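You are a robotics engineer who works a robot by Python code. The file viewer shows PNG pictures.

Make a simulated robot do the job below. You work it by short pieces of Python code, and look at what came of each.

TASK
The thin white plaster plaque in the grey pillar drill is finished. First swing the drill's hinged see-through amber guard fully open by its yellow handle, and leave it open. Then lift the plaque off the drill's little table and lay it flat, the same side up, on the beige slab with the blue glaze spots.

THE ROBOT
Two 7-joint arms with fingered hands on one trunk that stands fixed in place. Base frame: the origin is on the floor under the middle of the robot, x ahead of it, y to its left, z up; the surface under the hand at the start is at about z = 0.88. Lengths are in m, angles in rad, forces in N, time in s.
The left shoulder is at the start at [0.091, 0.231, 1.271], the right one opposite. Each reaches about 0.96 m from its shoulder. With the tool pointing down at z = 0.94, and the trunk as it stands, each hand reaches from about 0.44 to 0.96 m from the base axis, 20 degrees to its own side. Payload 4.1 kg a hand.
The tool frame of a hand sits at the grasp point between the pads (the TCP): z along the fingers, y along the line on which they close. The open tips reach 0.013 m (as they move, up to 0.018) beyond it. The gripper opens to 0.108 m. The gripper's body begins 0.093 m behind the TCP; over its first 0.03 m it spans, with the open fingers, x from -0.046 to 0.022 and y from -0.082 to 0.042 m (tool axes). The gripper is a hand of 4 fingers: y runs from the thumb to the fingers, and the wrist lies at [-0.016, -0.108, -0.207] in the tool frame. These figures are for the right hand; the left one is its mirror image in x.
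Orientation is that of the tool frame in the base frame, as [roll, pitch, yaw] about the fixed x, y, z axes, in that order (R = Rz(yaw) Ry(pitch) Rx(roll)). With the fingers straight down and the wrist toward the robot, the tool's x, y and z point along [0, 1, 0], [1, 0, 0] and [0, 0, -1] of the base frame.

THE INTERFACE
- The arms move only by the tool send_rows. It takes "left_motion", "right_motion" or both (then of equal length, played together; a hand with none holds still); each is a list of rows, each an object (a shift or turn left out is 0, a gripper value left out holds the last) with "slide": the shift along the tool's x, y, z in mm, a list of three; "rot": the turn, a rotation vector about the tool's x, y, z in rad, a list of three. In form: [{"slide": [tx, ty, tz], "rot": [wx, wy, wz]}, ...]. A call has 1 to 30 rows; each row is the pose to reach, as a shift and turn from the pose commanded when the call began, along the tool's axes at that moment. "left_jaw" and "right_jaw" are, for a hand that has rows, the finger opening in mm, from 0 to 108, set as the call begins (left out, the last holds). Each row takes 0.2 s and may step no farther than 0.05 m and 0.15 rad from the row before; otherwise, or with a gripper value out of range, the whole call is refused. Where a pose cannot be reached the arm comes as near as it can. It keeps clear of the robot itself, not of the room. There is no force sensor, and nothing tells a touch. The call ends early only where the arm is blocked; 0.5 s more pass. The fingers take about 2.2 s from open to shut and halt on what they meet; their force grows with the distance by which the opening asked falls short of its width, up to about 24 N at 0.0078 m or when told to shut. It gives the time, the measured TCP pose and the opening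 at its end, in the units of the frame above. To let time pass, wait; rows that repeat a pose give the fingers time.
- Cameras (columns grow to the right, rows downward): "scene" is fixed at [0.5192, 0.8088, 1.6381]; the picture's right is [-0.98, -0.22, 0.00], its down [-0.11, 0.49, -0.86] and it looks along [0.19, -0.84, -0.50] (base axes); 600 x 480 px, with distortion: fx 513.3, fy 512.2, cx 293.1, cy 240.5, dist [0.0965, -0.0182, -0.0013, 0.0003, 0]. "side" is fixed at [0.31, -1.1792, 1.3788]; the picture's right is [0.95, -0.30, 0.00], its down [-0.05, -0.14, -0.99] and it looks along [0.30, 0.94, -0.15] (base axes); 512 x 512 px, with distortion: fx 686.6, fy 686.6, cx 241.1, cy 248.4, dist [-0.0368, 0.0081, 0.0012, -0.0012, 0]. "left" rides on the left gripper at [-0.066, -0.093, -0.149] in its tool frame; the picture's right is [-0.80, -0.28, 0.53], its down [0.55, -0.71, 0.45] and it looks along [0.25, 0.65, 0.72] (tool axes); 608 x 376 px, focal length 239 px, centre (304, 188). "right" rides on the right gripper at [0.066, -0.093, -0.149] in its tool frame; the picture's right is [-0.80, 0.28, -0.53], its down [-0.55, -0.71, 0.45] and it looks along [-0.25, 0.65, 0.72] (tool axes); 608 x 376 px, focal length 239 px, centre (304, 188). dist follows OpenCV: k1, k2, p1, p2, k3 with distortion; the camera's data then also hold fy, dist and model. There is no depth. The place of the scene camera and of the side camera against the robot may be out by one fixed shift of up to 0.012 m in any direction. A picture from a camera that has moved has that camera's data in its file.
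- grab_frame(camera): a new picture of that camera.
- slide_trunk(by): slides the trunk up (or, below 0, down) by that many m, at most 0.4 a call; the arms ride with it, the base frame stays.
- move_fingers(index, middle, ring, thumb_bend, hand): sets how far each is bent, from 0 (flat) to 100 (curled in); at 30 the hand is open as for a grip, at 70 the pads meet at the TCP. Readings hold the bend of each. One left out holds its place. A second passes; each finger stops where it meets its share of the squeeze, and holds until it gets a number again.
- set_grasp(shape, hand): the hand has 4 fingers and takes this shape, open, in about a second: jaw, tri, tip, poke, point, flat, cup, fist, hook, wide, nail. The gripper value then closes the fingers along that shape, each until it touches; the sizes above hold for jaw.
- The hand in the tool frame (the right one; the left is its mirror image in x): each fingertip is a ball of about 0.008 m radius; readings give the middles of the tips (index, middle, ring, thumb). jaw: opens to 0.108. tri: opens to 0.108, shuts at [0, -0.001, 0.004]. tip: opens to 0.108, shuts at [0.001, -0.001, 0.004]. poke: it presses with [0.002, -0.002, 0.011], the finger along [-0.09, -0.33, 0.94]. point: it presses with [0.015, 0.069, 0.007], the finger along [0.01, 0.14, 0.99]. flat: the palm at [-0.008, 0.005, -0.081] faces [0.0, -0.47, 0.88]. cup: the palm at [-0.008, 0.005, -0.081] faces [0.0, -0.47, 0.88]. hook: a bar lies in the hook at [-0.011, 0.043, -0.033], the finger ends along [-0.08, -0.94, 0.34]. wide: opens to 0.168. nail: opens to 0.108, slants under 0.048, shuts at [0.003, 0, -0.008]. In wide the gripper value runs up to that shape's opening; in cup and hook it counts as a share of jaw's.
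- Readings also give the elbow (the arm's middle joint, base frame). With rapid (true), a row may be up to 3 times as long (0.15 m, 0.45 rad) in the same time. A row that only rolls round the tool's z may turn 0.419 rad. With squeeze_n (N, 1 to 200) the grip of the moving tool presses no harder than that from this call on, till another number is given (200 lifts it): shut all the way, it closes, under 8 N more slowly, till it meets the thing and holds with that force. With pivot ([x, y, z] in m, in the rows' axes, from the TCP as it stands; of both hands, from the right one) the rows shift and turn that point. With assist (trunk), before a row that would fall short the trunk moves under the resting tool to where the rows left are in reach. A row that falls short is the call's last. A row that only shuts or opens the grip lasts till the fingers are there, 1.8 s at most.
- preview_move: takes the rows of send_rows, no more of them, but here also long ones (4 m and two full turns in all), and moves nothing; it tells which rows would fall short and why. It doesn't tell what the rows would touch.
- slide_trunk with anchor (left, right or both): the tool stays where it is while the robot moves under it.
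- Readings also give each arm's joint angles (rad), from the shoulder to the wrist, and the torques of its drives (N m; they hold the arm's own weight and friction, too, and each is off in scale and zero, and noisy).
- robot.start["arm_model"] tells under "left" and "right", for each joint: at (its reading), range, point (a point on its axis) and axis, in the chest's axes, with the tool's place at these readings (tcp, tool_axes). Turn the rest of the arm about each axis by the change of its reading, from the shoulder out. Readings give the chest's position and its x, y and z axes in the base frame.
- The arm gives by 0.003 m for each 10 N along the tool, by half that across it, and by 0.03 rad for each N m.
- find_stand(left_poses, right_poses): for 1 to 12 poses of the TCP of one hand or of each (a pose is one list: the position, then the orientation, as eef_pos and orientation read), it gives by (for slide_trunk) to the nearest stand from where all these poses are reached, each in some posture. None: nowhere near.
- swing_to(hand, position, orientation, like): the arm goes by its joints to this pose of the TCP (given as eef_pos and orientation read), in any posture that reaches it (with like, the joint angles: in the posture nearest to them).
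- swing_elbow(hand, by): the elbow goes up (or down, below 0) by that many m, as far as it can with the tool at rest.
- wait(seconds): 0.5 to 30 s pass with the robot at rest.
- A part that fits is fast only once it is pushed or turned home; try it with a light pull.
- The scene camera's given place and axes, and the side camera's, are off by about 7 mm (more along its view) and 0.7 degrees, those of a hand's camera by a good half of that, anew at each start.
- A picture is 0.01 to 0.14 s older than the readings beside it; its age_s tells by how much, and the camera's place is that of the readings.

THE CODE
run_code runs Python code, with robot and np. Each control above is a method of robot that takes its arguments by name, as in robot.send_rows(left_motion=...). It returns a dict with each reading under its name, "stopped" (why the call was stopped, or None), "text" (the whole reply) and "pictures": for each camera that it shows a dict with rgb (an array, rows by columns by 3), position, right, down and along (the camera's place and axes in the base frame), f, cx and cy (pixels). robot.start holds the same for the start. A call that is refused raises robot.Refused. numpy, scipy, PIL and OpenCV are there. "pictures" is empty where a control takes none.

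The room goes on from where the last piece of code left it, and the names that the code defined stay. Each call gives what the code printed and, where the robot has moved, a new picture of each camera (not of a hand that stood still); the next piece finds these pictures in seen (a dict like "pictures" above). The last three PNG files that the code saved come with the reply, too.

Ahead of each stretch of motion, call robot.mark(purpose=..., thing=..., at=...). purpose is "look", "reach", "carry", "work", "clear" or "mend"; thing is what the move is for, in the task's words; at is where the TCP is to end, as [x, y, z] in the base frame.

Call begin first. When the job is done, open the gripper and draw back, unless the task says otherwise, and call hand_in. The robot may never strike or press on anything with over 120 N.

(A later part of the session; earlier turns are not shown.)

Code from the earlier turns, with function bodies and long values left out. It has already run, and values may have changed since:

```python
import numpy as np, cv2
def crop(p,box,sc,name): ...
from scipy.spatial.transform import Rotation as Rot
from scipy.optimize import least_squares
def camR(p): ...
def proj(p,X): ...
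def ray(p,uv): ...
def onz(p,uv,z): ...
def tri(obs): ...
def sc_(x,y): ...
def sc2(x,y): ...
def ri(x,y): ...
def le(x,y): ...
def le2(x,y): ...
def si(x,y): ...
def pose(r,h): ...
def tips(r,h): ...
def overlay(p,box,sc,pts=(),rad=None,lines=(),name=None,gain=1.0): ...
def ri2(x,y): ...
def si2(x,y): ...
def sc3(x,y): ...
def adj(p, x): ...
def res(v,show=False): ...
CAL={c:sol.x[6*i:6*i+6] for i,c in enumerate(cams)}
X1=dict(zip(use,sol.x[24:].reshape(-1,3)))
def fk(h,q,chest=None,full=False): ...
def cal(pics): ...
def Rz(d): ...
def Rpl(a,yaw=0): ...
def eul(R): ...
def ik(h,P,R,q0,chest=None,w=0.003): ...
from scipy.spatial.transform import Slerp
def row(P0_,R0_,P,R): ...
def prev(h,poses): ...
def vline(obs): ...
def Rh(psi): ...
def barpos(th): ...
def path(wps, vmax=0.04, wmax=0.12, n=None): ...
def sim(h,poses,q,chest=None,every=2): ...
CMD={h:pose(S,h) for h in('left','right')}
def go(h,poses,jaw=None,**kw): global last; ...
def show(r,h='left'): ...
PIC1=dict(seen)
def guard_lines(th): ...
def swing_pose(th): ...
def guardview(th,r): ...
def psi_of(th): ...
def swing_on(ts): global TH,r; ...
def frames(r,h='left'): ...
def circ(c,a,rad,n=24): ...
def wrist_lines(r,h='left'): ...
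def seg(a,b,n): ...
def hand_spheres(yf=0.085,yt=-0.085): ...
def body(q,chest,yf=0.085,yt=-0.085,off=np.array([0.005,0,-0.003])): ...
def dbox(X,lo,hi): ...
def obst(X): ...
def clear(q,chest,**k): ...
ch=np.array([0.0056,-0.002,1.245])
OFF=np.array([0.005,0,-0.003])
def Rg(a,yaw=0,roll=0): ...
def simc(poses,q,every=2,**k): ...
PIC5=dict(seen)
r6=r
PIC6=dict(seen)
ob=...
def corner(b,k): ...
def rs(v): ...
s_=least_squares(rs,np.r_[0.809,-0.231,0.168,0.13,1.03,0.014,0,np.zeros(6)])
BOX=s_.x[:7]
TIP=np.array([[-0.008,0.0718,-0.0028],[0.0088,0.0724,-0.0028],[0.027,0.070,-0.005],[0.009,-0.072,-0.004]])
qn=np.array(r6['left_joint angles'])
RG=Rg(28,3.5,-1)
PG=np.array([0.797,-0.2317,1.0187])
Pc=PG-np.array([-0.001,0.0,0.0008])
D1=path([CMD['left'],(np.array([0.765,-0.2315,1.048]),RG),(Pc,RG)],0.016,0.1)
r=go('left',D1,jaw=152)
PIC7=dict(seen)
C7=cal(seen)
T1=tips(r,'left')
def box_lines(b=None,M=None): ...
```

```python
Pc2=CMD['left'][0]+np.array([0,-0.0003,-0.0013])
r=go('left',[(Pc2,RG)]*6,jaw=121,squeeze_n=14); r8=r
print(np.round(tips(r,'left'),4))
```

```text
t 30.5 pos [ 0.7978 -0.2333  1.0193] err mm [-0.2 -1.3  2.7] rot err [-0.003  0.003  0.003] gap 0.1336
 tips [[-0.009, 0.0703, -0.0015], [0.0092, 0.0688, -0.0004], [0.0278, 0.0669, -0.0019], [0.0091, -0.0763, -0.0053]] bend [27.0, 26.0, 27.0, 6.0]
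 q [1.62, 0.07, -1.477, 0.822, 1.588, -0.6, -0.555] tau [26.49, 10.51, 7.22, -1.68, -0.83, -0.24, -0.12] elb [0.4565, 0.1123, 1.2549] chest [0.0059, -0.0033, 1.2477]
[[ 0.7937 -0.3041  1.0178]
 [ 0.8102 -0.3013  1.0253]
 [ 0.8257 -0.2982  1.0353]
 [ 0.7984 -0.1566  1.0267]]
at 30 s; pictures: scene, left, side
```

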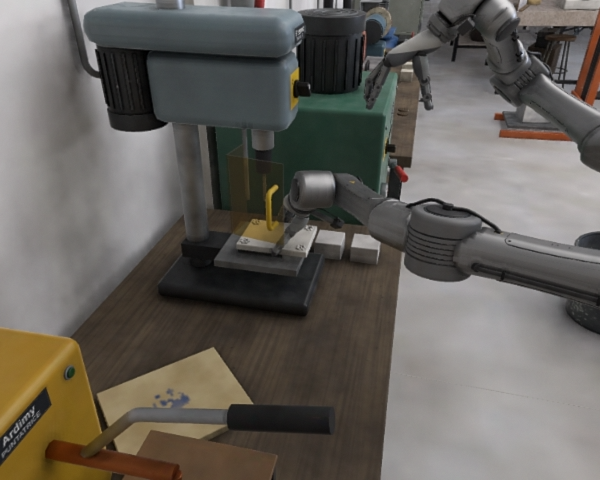

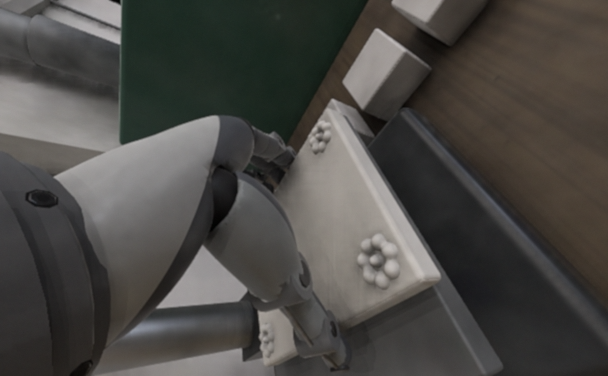

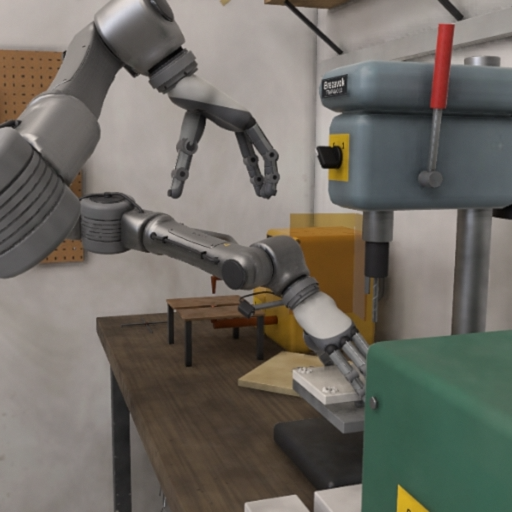

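```python
print(prev('left',[CMD['left']])['text'])
g=robot.grab_frame(camera='left'); c=adj(g['pictures']['left'],CAL['left']); T1=tips(r,'left')
overlay(c,(240,80,460,376),5,T1,0.0075,box_lines(),name='a.png',gain=1.4)
g=robot.grab_frame(camera='right'); c=adj(g['pictures']['right'],CAL['right'])
overlay(c,(170,110,300,230),9,T1,0.0075,box_lines()[:1],name='b.png',gain=1.2)
g=robot.grab_frame(camera='scene'); c=adj(g['pictures']['scene'],CAL['scene'])
overlay(c,(225,195,335,275),12,T1,0.0075,(),name='c.png',gain=1.5)
```

```text
every row is in reach
left fingertips at the last pose, as now bent (base frame): [[0.793, -0.302, 1.016], [0.809, -0.3, 1.025], [0.825, -0.296, 1.035], [0.798, -0.155, 1.026]]
at 30 s; pictures: scene, side, a.png, b.png, c.png
```

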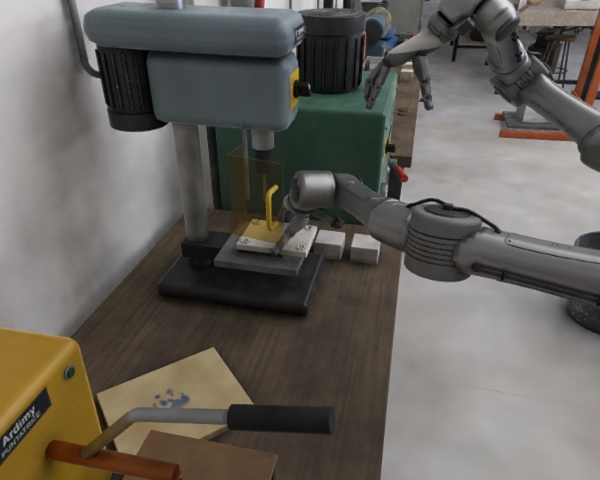

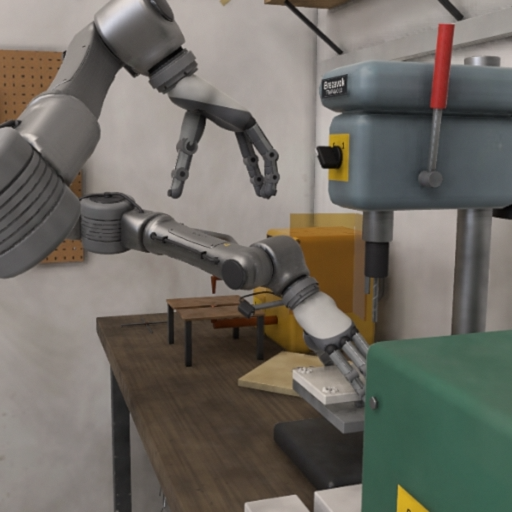

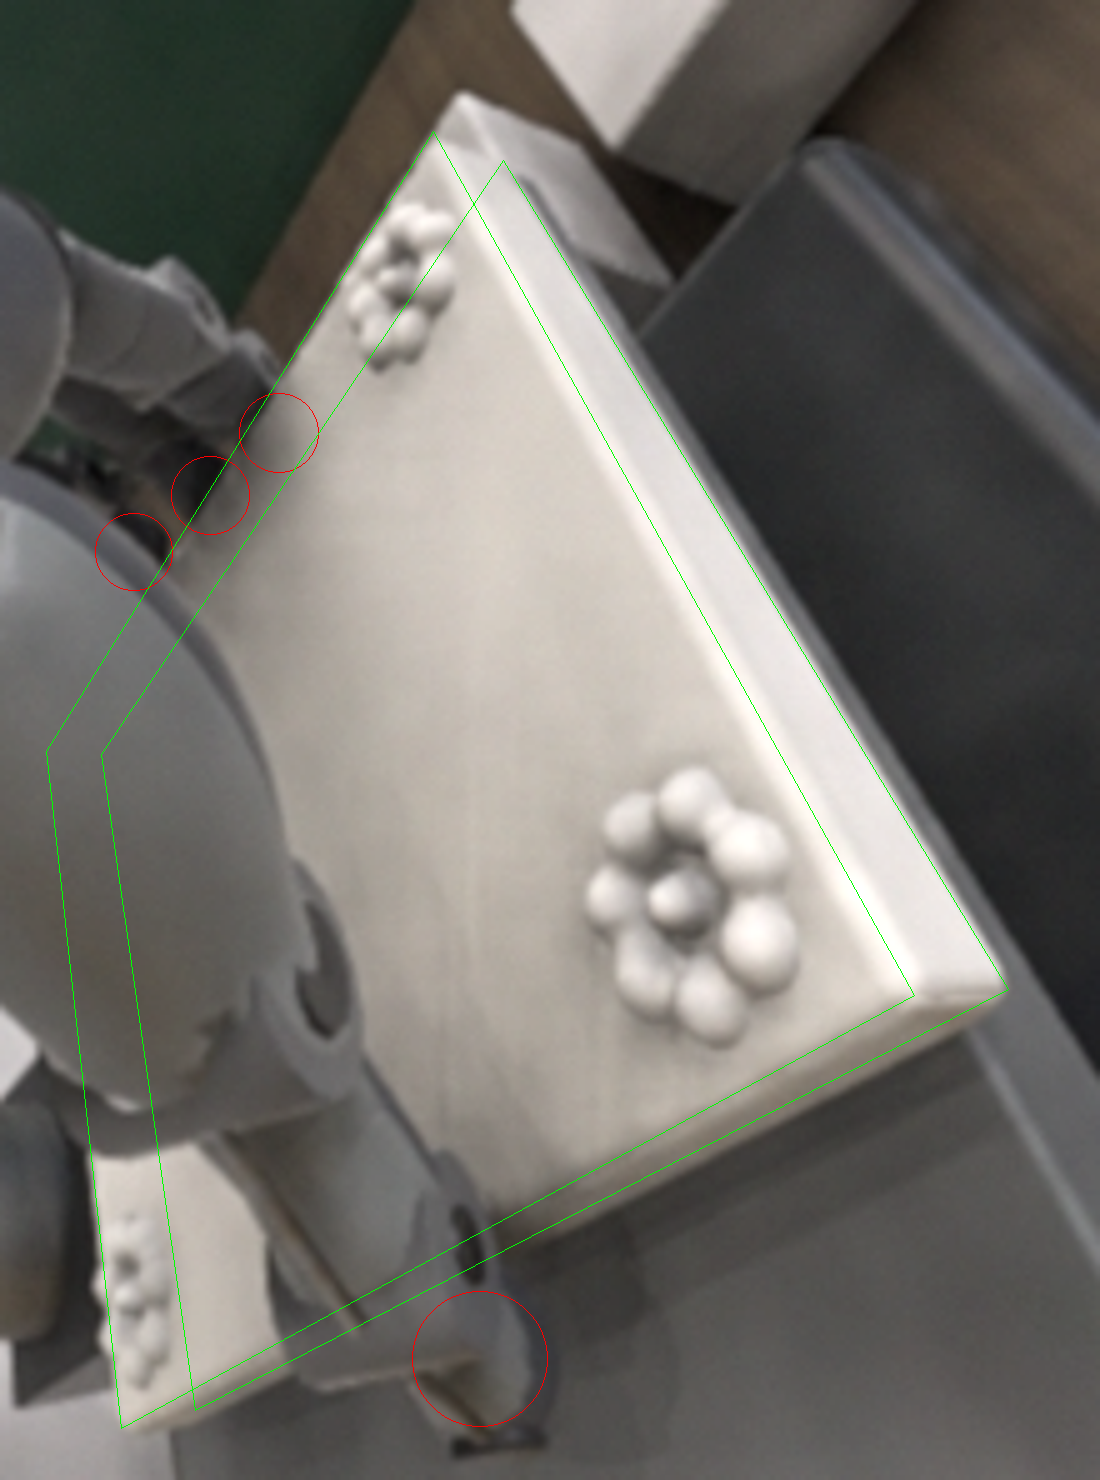

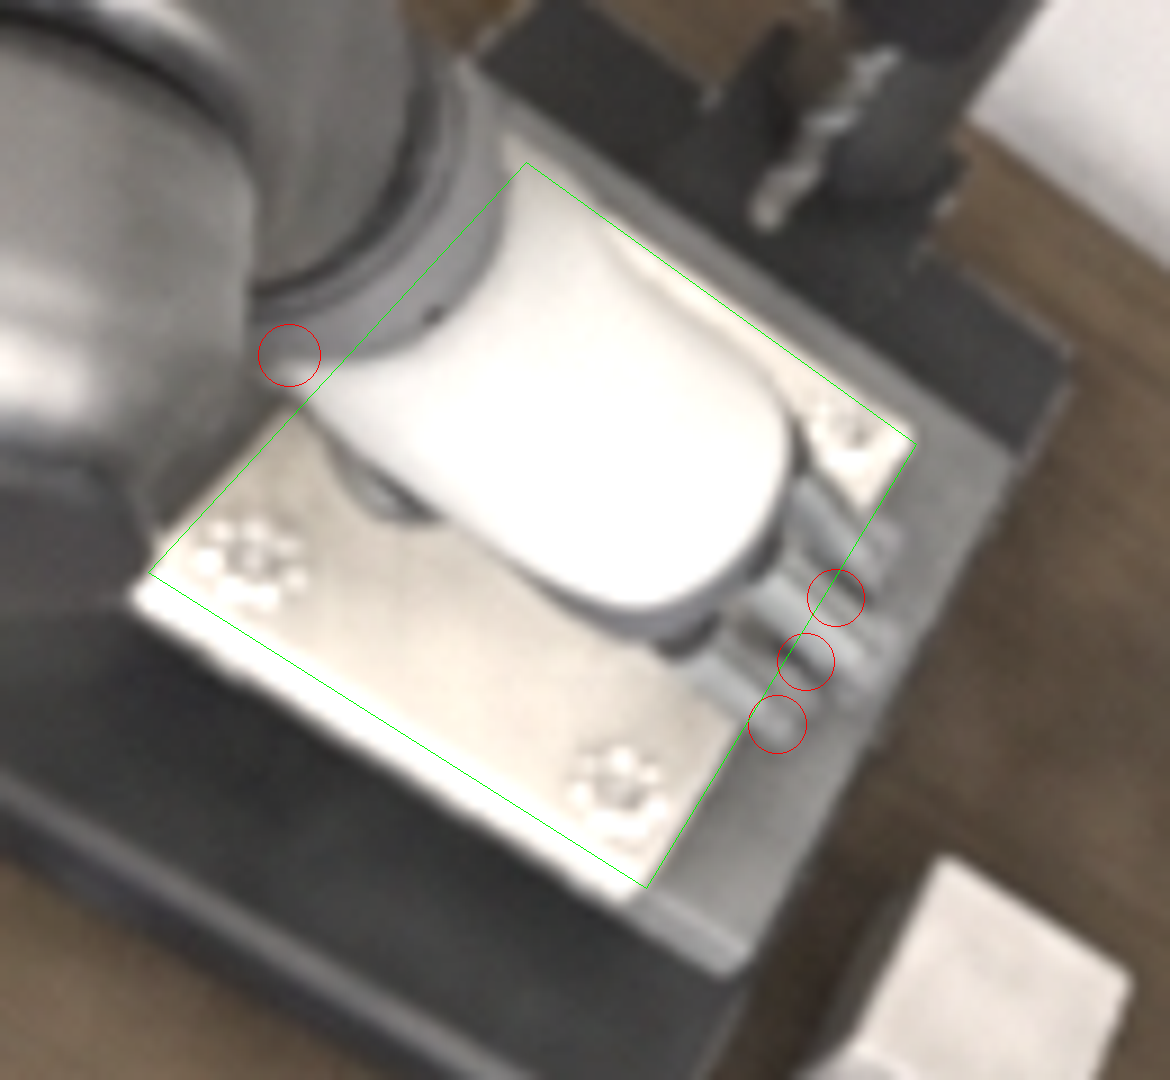

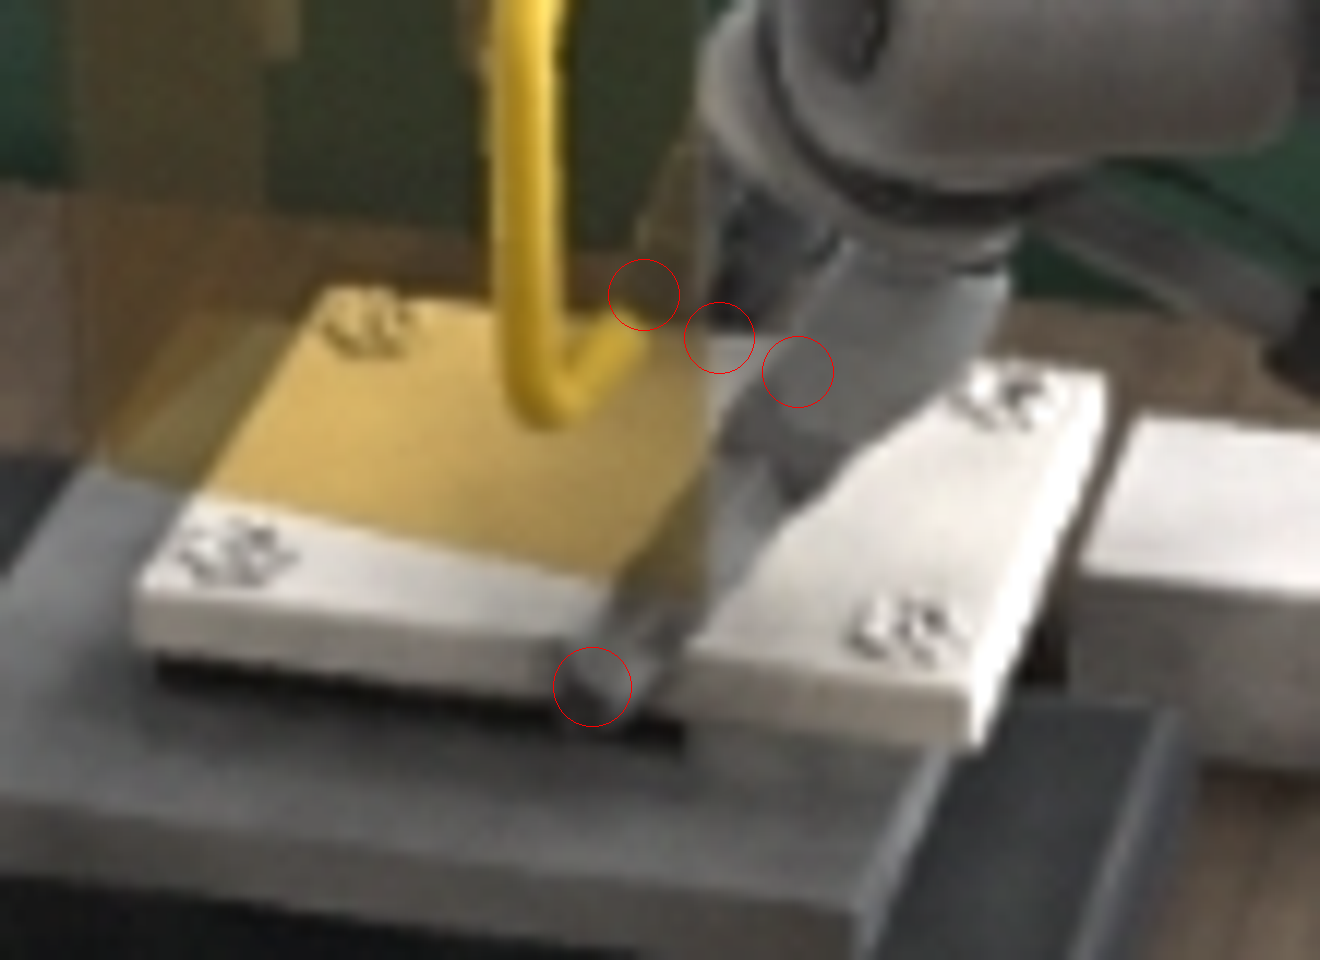

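```python
Pg0,Rg0=pose(r8,'left')
p=CMD['left'][0]
robot.mark(purpose='carry',thing='the white plaster plaque',at=(p+[-0.002,0,0.008]).tolist())
r=go('left',[(p+np.array([-0.002,0,0.008])*s,RG) for s in (0.2,0.55,0.85,1.0)]); r9=r
def held(r):
    P,R=pose(r,'left'); return lambda X: P+R@Rg0.T@(X+[0,0.001,0]-Pg0)
def holdview(r,side_box=(270,320,390,430),scene_box=(220,190,340,280)):
    C={c:adj(robot.grab_frame(camera=c)['pictures'][c],CAL[c]) for c in('left','side','scene')}; T1=tips(r,'left'); L=box_lines(M=held(r))
    overlay(C['left'],(240,80,460,376),4,T1,0.0075,L,name='a.png',gain=1.4)
    overlay(C['side'],side_box,9,T1,0.0075,L,name='b.png',gain=1.2)
    overlay(C['scene'],scene_box,9,T1,0.0075,L,name='c.png',gain=1.5)
    return C
C9=holdview(r)
```

```text
t 31.8 pos [ 0.7958 -0.231   1.0246] err mm [-0.2  1.   0. ] rot err [0.003 0.003 0.002] gap 0.1317
 tips [[-0.009, 0.0665, -0.0006], [0.0092, 0.0671, 0.0001], [0.0282, 0.0631, -0.0005], [0.0086, -0.0735, -0.0034]] bend [29.0, 27.0, 29.0, 7.0]
 q [1.63, 0.086, -1.482, 0.853, 1.574, -0.606, -0.527] tau [31.07, 9.73, 9.78, -1.08, -0.97, 1.16, -0.06] elb [0.4587, 0.1172, 1.2583] chest [0.0053, -0.004, 1.248]
at 32 s; pictures: scene, left, side, a.png, b.png, c.png
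```

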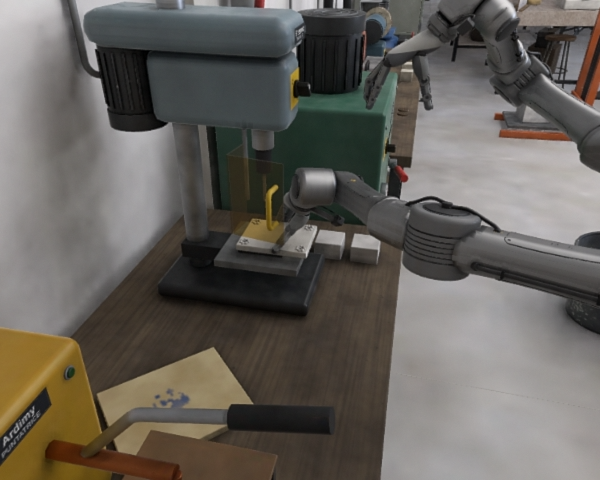

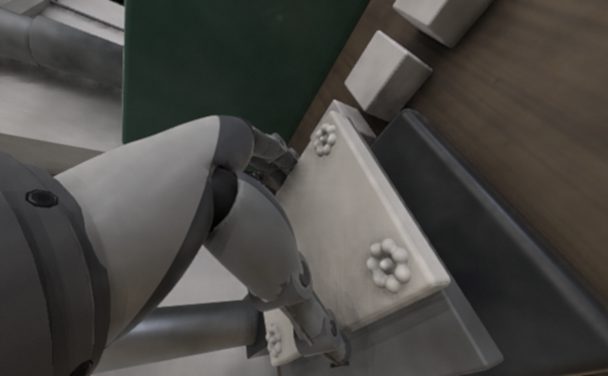

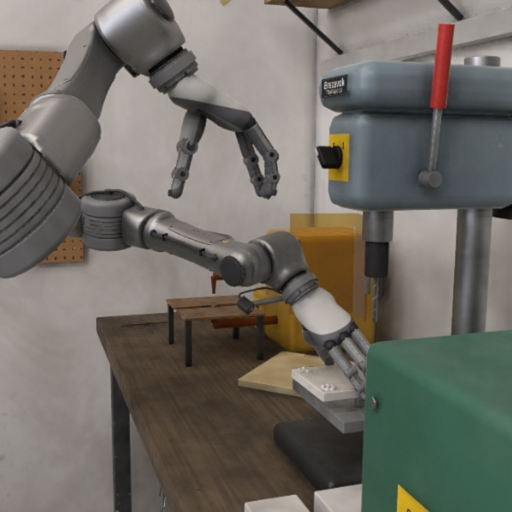

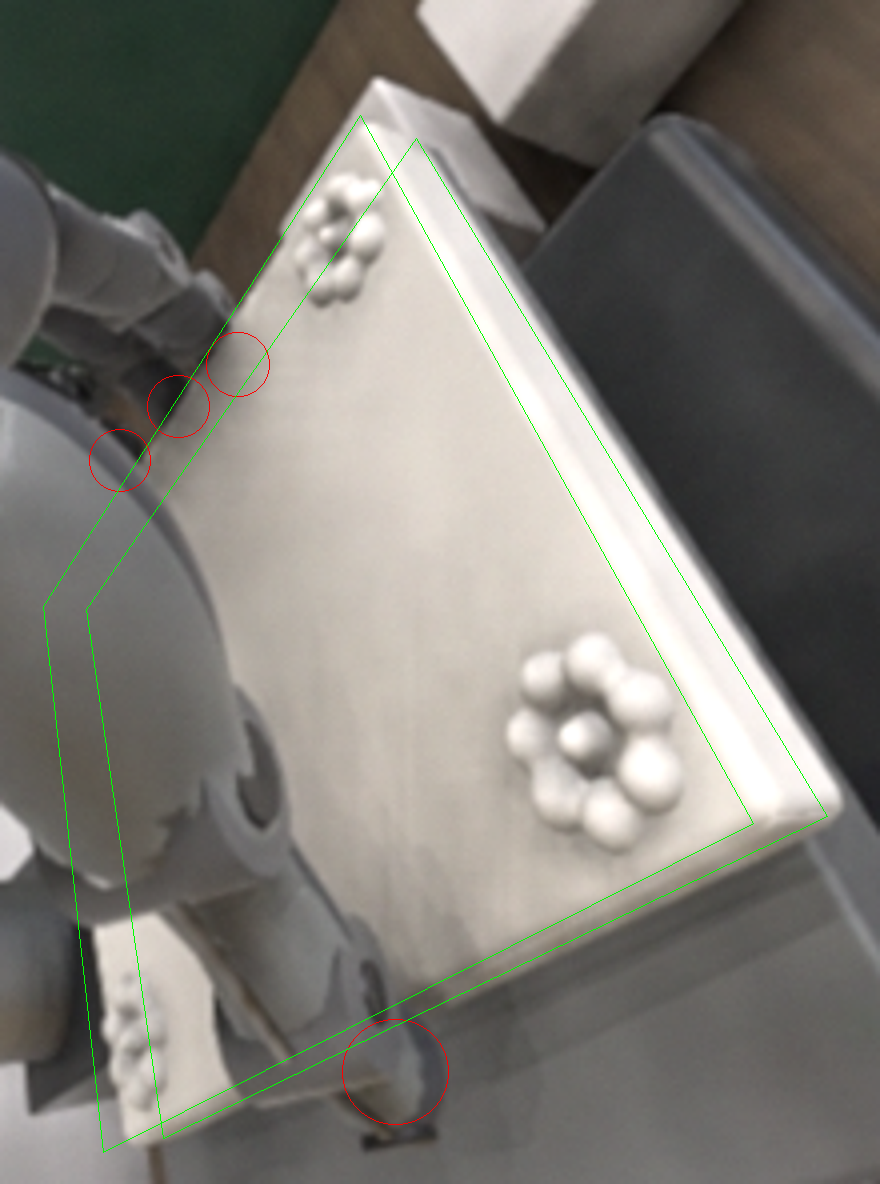

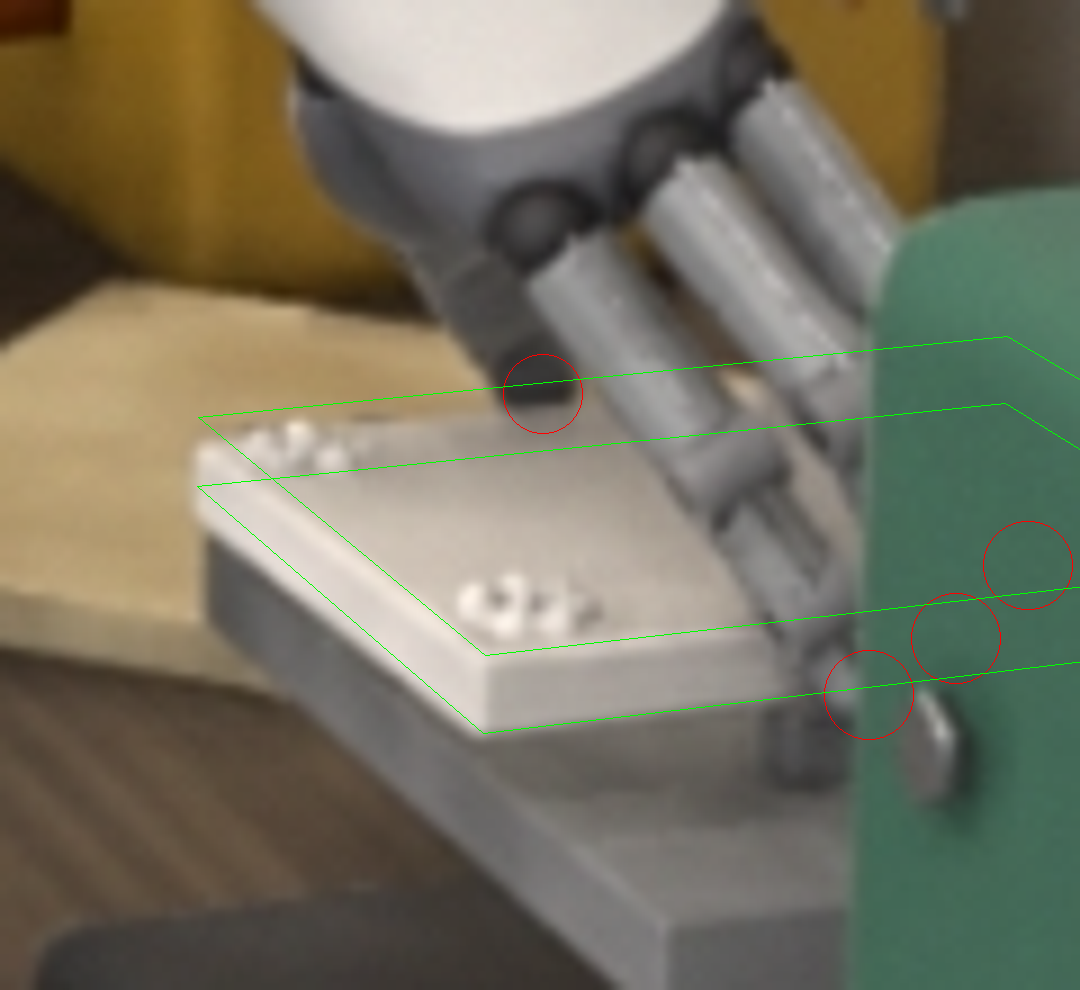

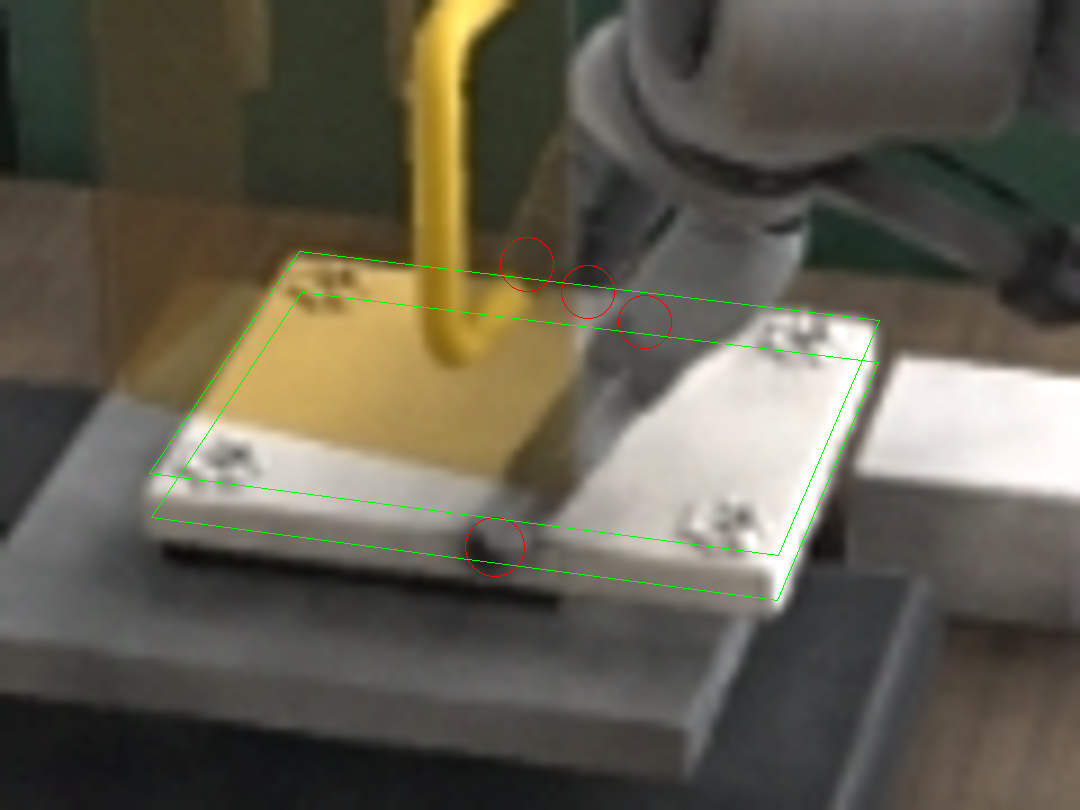

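```python
p,R=CMD['left']; th=p+R@np.array(r9['left_fingertips'][3])
Rr=Rot.from_euler('x',2.3,degrees=True).as_matrix()
Pd=th+Rr@(p-th)+[0,0,-0.0012]; Rd=Rr@R
RG2=Rg(28,3.5,-2); PG2=np.array([0.7975,-0.2312,1.0198]); Pc=PG2-np.array([-0.0002,0.0006,0.0020])
q,e=ik('left',PG2-OFF,RG2,np.array(r9['left_joint angles']),ch); print(clear(q,ch))
robot.mark(purpose='mend',thing='the white plaster plaque',at=PG2.tolist())
r=go('left',[(Pd,Rd)])
Rh_=Slerp([0,1],Rot.from_matrix([Rd,RG2]))(0.5).as_matrix()
r=go('left',[(Pd,Rd)]*4+[((Pd+Pc)/2,Rh_),(Pc,RG2)],jaw=141)
print(np.round(tips(r,'left'),4))
```

```text
{'guard': (16, 'w6'), 'head': (64, 'w6'), 'bit': (33, 'hand'), 'table': (12, 'hand'), 'bench': (132, 'hand'), 'welder': (259, 'elb'), 'rhand': (103, 'fore')}
t 32.5 pos [ 0.7961 -0.2313  1.025 ] err mm [0.1 0.4 4.6] rot err [-0.003 -0.     0.003] gap 0.1312
 tips [[-0.009, 0.0665, -0.0006], [0.0102, 0.067, 0.0013], [0.0282, 0.0631, -0.0005], [0.0086, -0.0735, -0.0034]] bend [29.0, 27.0, 30.0, 9.0]
 q [1.641, 0.061, -1.484, 0.817, 1.581, -0.642, -0.55] tau [27.31, 7.45, 7.93, 0.04, -0.11, 0.15, 0.14] elb [0.4545, 0.1084, 1.2641] chest [0.0048, -0.0042, 1.2481]
t 35.6 pos [ 0.7967 -0.2308  1.0187] err mm [-1.   1.   0.9] rot err [0.001 0.003 0.001] gap 0.1411
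 tips [[-0.0089, 0.0788, -0.007], [0.0108, 0.0782, -0.0058], [0.0278, 0.0797, -0.0105], [0.0105, -0.0778, -0.0061]] bend [22.0, 22.0, 20.0, 0.0]
 q [1.616, 0.087, -1.485, 0.853, 1.576, -0.581, -0.532] tau [28.57, 8.73, 8.25, -0.48, -0.8, 0.61, -0.14] elb [0.4592, 0.1233, 1.2591] chest [0.0054, -0.0028, 1.2488]
[[ 0.7905 -0.31    1.0234]
 [ 0.8084 -0.308   1.0315]
 [ 0.8212 -0.3083  1.0437]
 [ 0.7983 -0.1524  1.0263]]
at 36 s; pictures: scene, left, side
```

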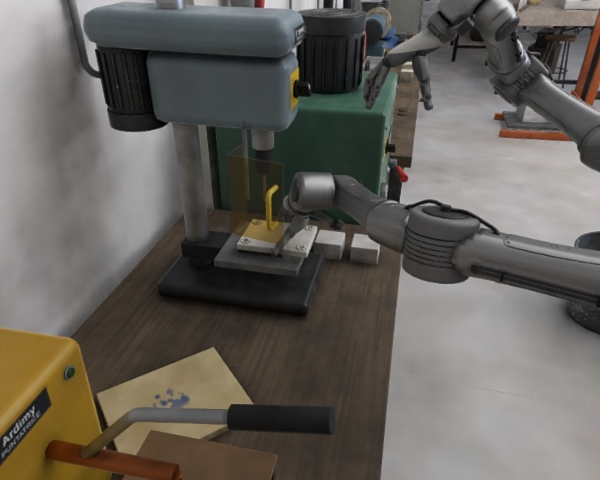

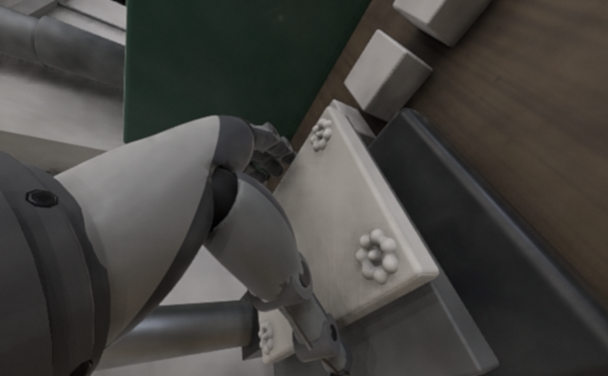

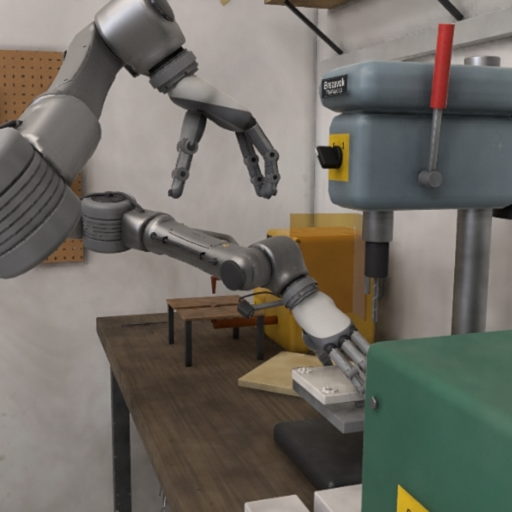

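```python
PIC10=dict(seen); C10=cal(seen); T1=tips(r,'left'); r10=r
overlay(C10['left'],(240,80,460,376),5,T1,0.0075,box_lines(),name='a.png',gain=1.4)
overlay(C10['scene'],(225,195,335,275),12,T1,0.0075,box_lines(),name='b.png',gain=1.5)
overlay(C10['side'],(280,330,390,430),10,T1,0.0075,box_lines(),name='c.png',gain=1.2)
```

```text
at 36 s; pictures: a.png, b.png, c.png
```

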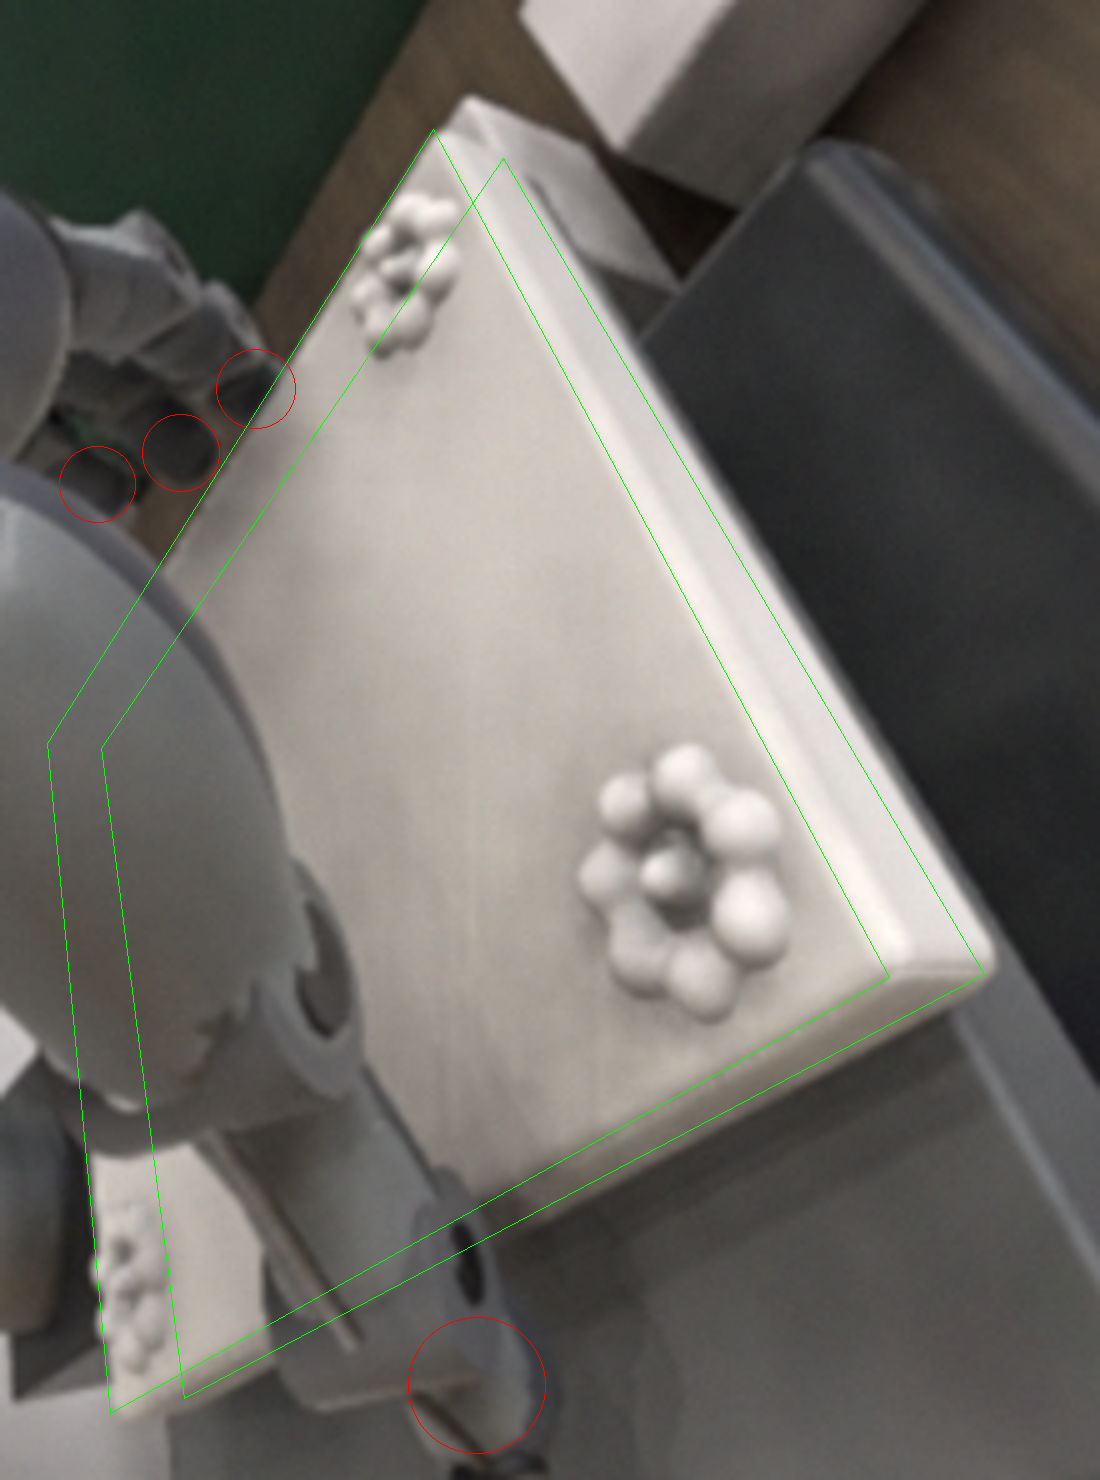

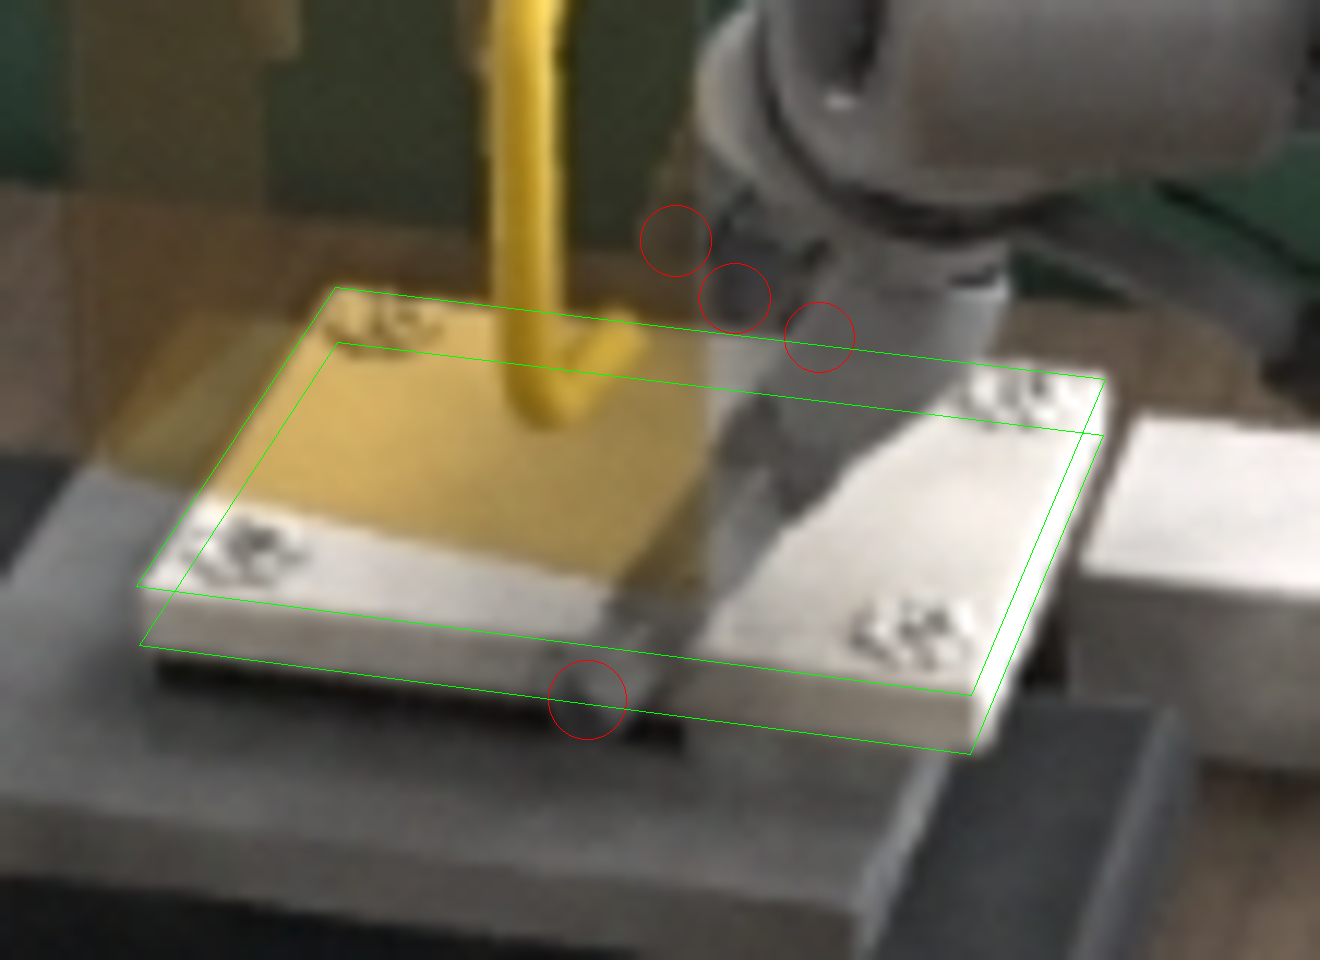

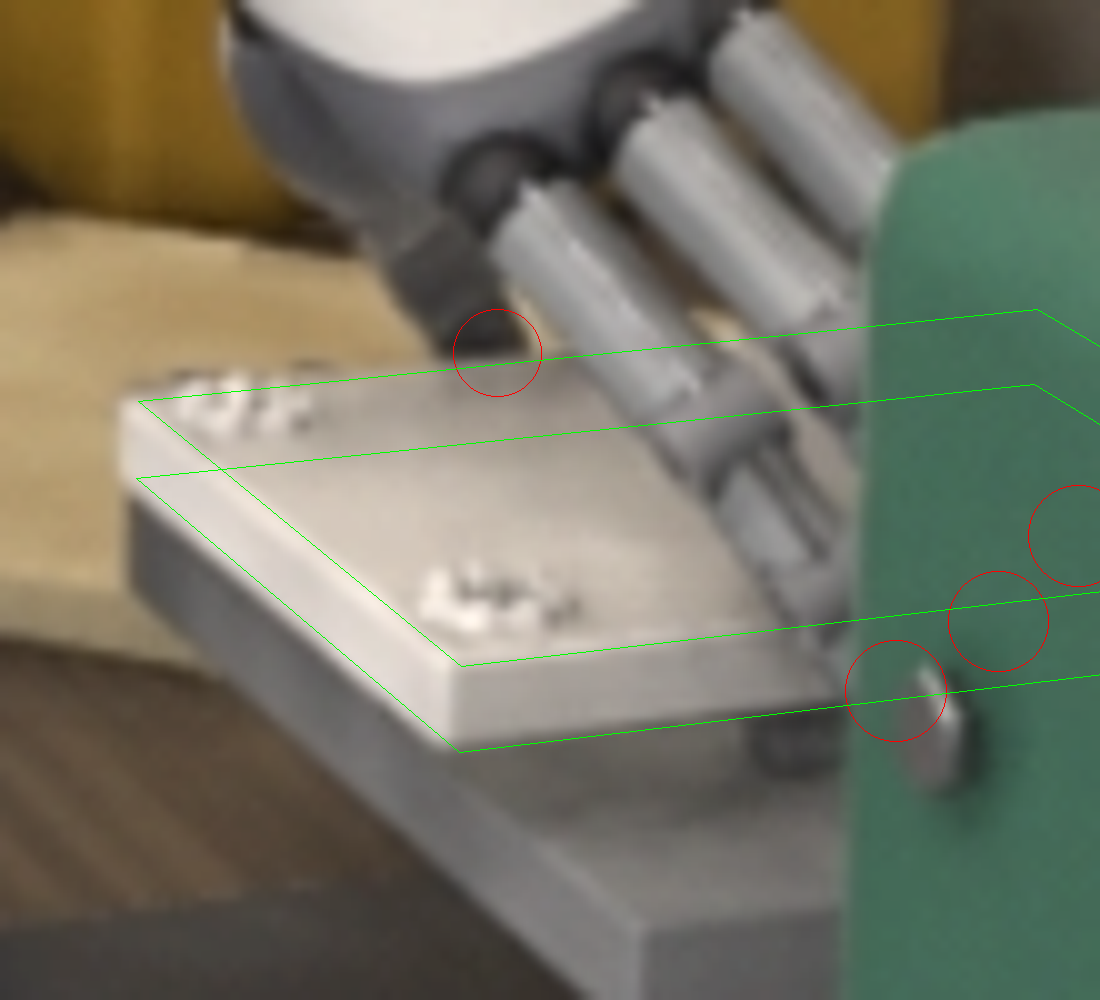

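```python
robot.mark(purpose='mend',thing='the white plaster plaque',at=PG2.tolist())
r=go('left',[CMD['left']],jaw=118,squeeze_n=16); print(np.round(tips(r,'left'),4))
r=robot.wait(seconds=1.0); show(r); print(np.round(tips(r,'left'),4)); r11=r
```

```text
t 36.9 pos [ 0.7961 -0.2306  1.0197] err mm [-1.6  1.2  1.9] rot err [0.002 0.002 0.004] gap 0.1267
 tips [[-0.009, 0.0713, -0.0019], [0.0092, 0.0709, -0.0015], [0.0277, 0.0669, -0.0011], [0.0085, -0.0713, -0.0036]] bend [27.0, 25.0, 27.0, 5.0]
 q [1.616, 0.087, -1.485, 0.853, 1.576, -0.583, -0.531] tau [27.83, 7.67, 8.83, 0.68, -0.65, 1.03, -0.04] elb [0.4593, 0.1243, 1.2534] chest [0.0057, -0.0037, 1.2482]
[[ 0.7919 -0.3024  1.0195]
 [ 0.8081 -0.3006  1.0277]
 [ 0.8244 -0.2953  1.0358]
 [ 0.7972 -0.1589  1.0245]]
t 37.9 pos [ 0.7961 -0.2306  1.0197] err mm [-1.6  1.2  1.9] rot err [0.004 0.004 0.002] gap 0.1268
 tips [[-0.009, 0.0713, -0.0019], [0.0092, 0.0709, -0.0015], [0.0276, 0.0662, -0.0022], [0.0083, -0.0711, -0.0028]] bend [26.0, 25.0, 28.0, 5.0]
 q [1.616, 0.087, -1.485, 0.853, 1.576, -0.581, -0.531] tau [28.24, 6.78, 8.58, 0.36, -0.48, 1.03, 0.07] elb [0.4598, 0.1223, 1.2592] chest [0.0058, -0.0035, 1.2482]
[[ 0.7918 -0.3024  1.0194]
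 [ 0.808  -0.3007  1.0275]
 [ 0.8236 -0.2947  1.0365]
 [ 0.7976 -0.1591  1.0239]]
at 38 s; pictures: scene, left, side
```

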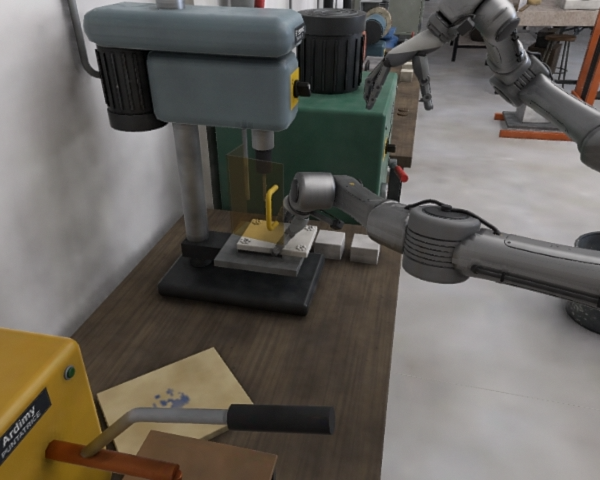

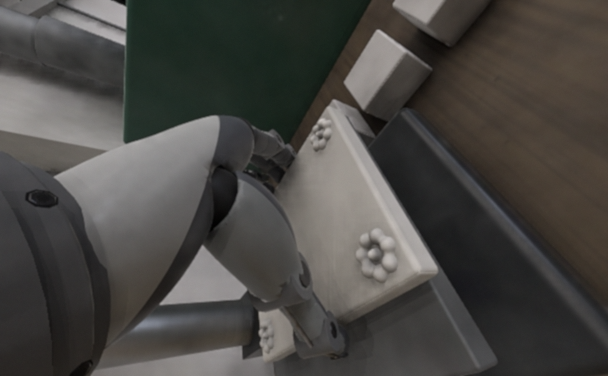

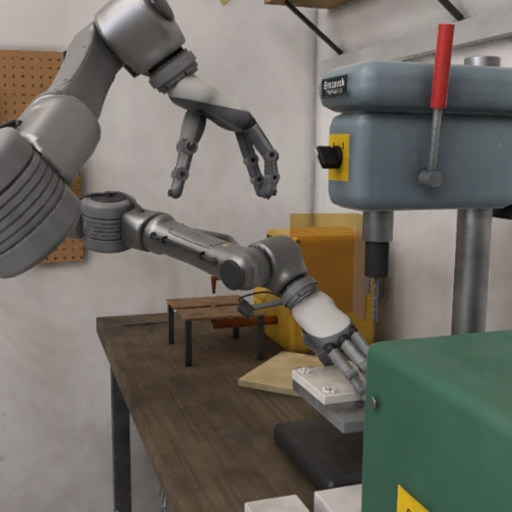

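```python
robot.mark(purpose='mend',thing='the white plaster plaque',at=PG2.tolist())
r=robot.move_fingers(ring=19,hand='left'); show(r); print(np.round(tips(r,'left'),4)); r12=r
```

```text
t 38.8 pos [ 0.7972 -0.2302  1.0204] err mm [-0.5  1.6  2.6] rot err [-0.001  0.006 -0.   ] gap 0.1276
 tips [[-0.0083, 0.0705, -0.0022], [0.0092, 0.0709, -0.0015], [0.03, 0.0801, -0.0058], [0.0098, -0.073, -0.0045]] bend [27.0, 26.0, 19.0, 1.0]
 q [1.616, 0.087, -1.485, 0.853, 1.576, -0.581, -0.532] tau [27.94, 8.21, 7.54, 0.4, -0.65, 0.66, -0.04] elb [0.4598, 0.1223, 1.2592] chest [0.006, -0.0038, 1.2482]
[[ 0.7932 -0.3011  1.021 ]
 [ 0.809  -0.3003  1.0285]
 [ 0.8259 -0.308   1.0423]
 [ 0.7993 -0.1567  1.0263]]
at 39 s; pictures: scene, side
```

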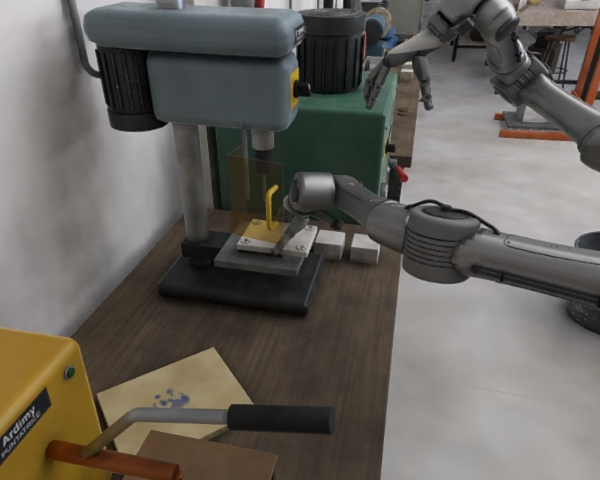

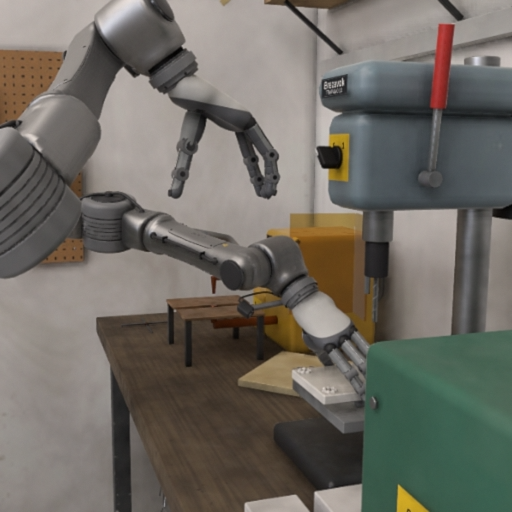

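```python
r=robot.move_fingers(index=38,middle=38,thumb_bend=36,hand='left'); show(r); print(np.round(tips(r,'left'),4)); r13=r
print(r['text'][:1500])
g=robot.grab_frame(camera='left'); c=adj(g['pictures']['left'],CAL['left']); T1=tips(r,'left')
overlay(c,(240,80,460,376),5,T1,0.0075,box_lines(),name='a.png',gain=1.4)
```

```text
t 39.7 pos [ 0.7959 -0.2328  1.0207] err mm [-1.8 -1.   2.9] rot err [0.002 0.003 0.003] gap 0.13
 tips [[-0.0099, 0.0679, -0.0016], [0.0097, 0.0691, 0.0007], [0.0299, 0.0787, -0.0059], [0.0089, -0.0755, -0.0044]] bend [28.0, 27.0, 19.0, 4.0]
 q [1.618, 0.084, -1.485, 0.852, 1.576, -0.581, -0.529] tau [26.18, 9.63, 6.52, 0.04, -0.66, -0.03, -0.01] elb [0.4571, 0.1211, 1.2571] chest [0.0063, -0.0042, 1.2495]
[[ 0.7908 -0.3012  1.0197]
 [ 0.8092 -0.301   1.0268]
 [ 0.8245 -0.3092  1.0424]
 [ 0.7969 -0.1569  1.0263]]
clock: 39.7
left_eef_pos: [0.7959, -0.2328, 1.0207]
left_orientation: [3.105, -0.486, 0.081]
left_finger_gap: 0.13
left_shape: fingers
left_bend: [28.0, 27.0, 19.0, 4.0]
left_fingertips: [[-0.0099, 0.0679, -0.0016], [0.0097, 0.0691, 0.0007], [0.0299, 0.0787, -0.0059], [0.0089, -0.0755, -0.0044]]
left_joint angles: [1.618, 0.084, -1.485, 0.852, 1.576, -0.581, -0.529]
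left_joint torques: [26.18, 9.63, 6.52, 0.04, -0.66, -0.03, -0.01]
left_elbow: [0.4571, 0.1211, 1.2571]
right_eef_pos: [0.5591, -0.3094, 1.3386]
right_orientation: [-3.141, -0.001, 1.571]
right_finger_gap: 0.1078
right_shape: jaw
right_bend: [30.0, 30.0, 30.0, 30.0]
right_fingertips: [[0.0093, 0.0614, 0.0041], [-0.0098, 0.0619, 0.0042], [-0.0279, 0.0618, -0.0004], [-0.0074, -0.0604, 0.0025]]
right_joint angles: [1.347, 1.375, -0.515, 2.143, 1.52, -1.778, 1.045]
right_joint torques: [17.54, 5.8, 8.49, -3.99, -1.28, 0.39, 0.04]
right_elbow: [0.2863, -0.5556, 1.347]
trunk travel left (down, up): [-0.755, 0.185]
chest position: [0.0063, -0.0042, 1.2495]
chest axes: [[1.0, -0.0001, -0.0042], [0.0001, 1.0, 0.0024], [0.0042, -0.0024, 1.0]]
at 40 s; pictures: scene, side, a.png
```

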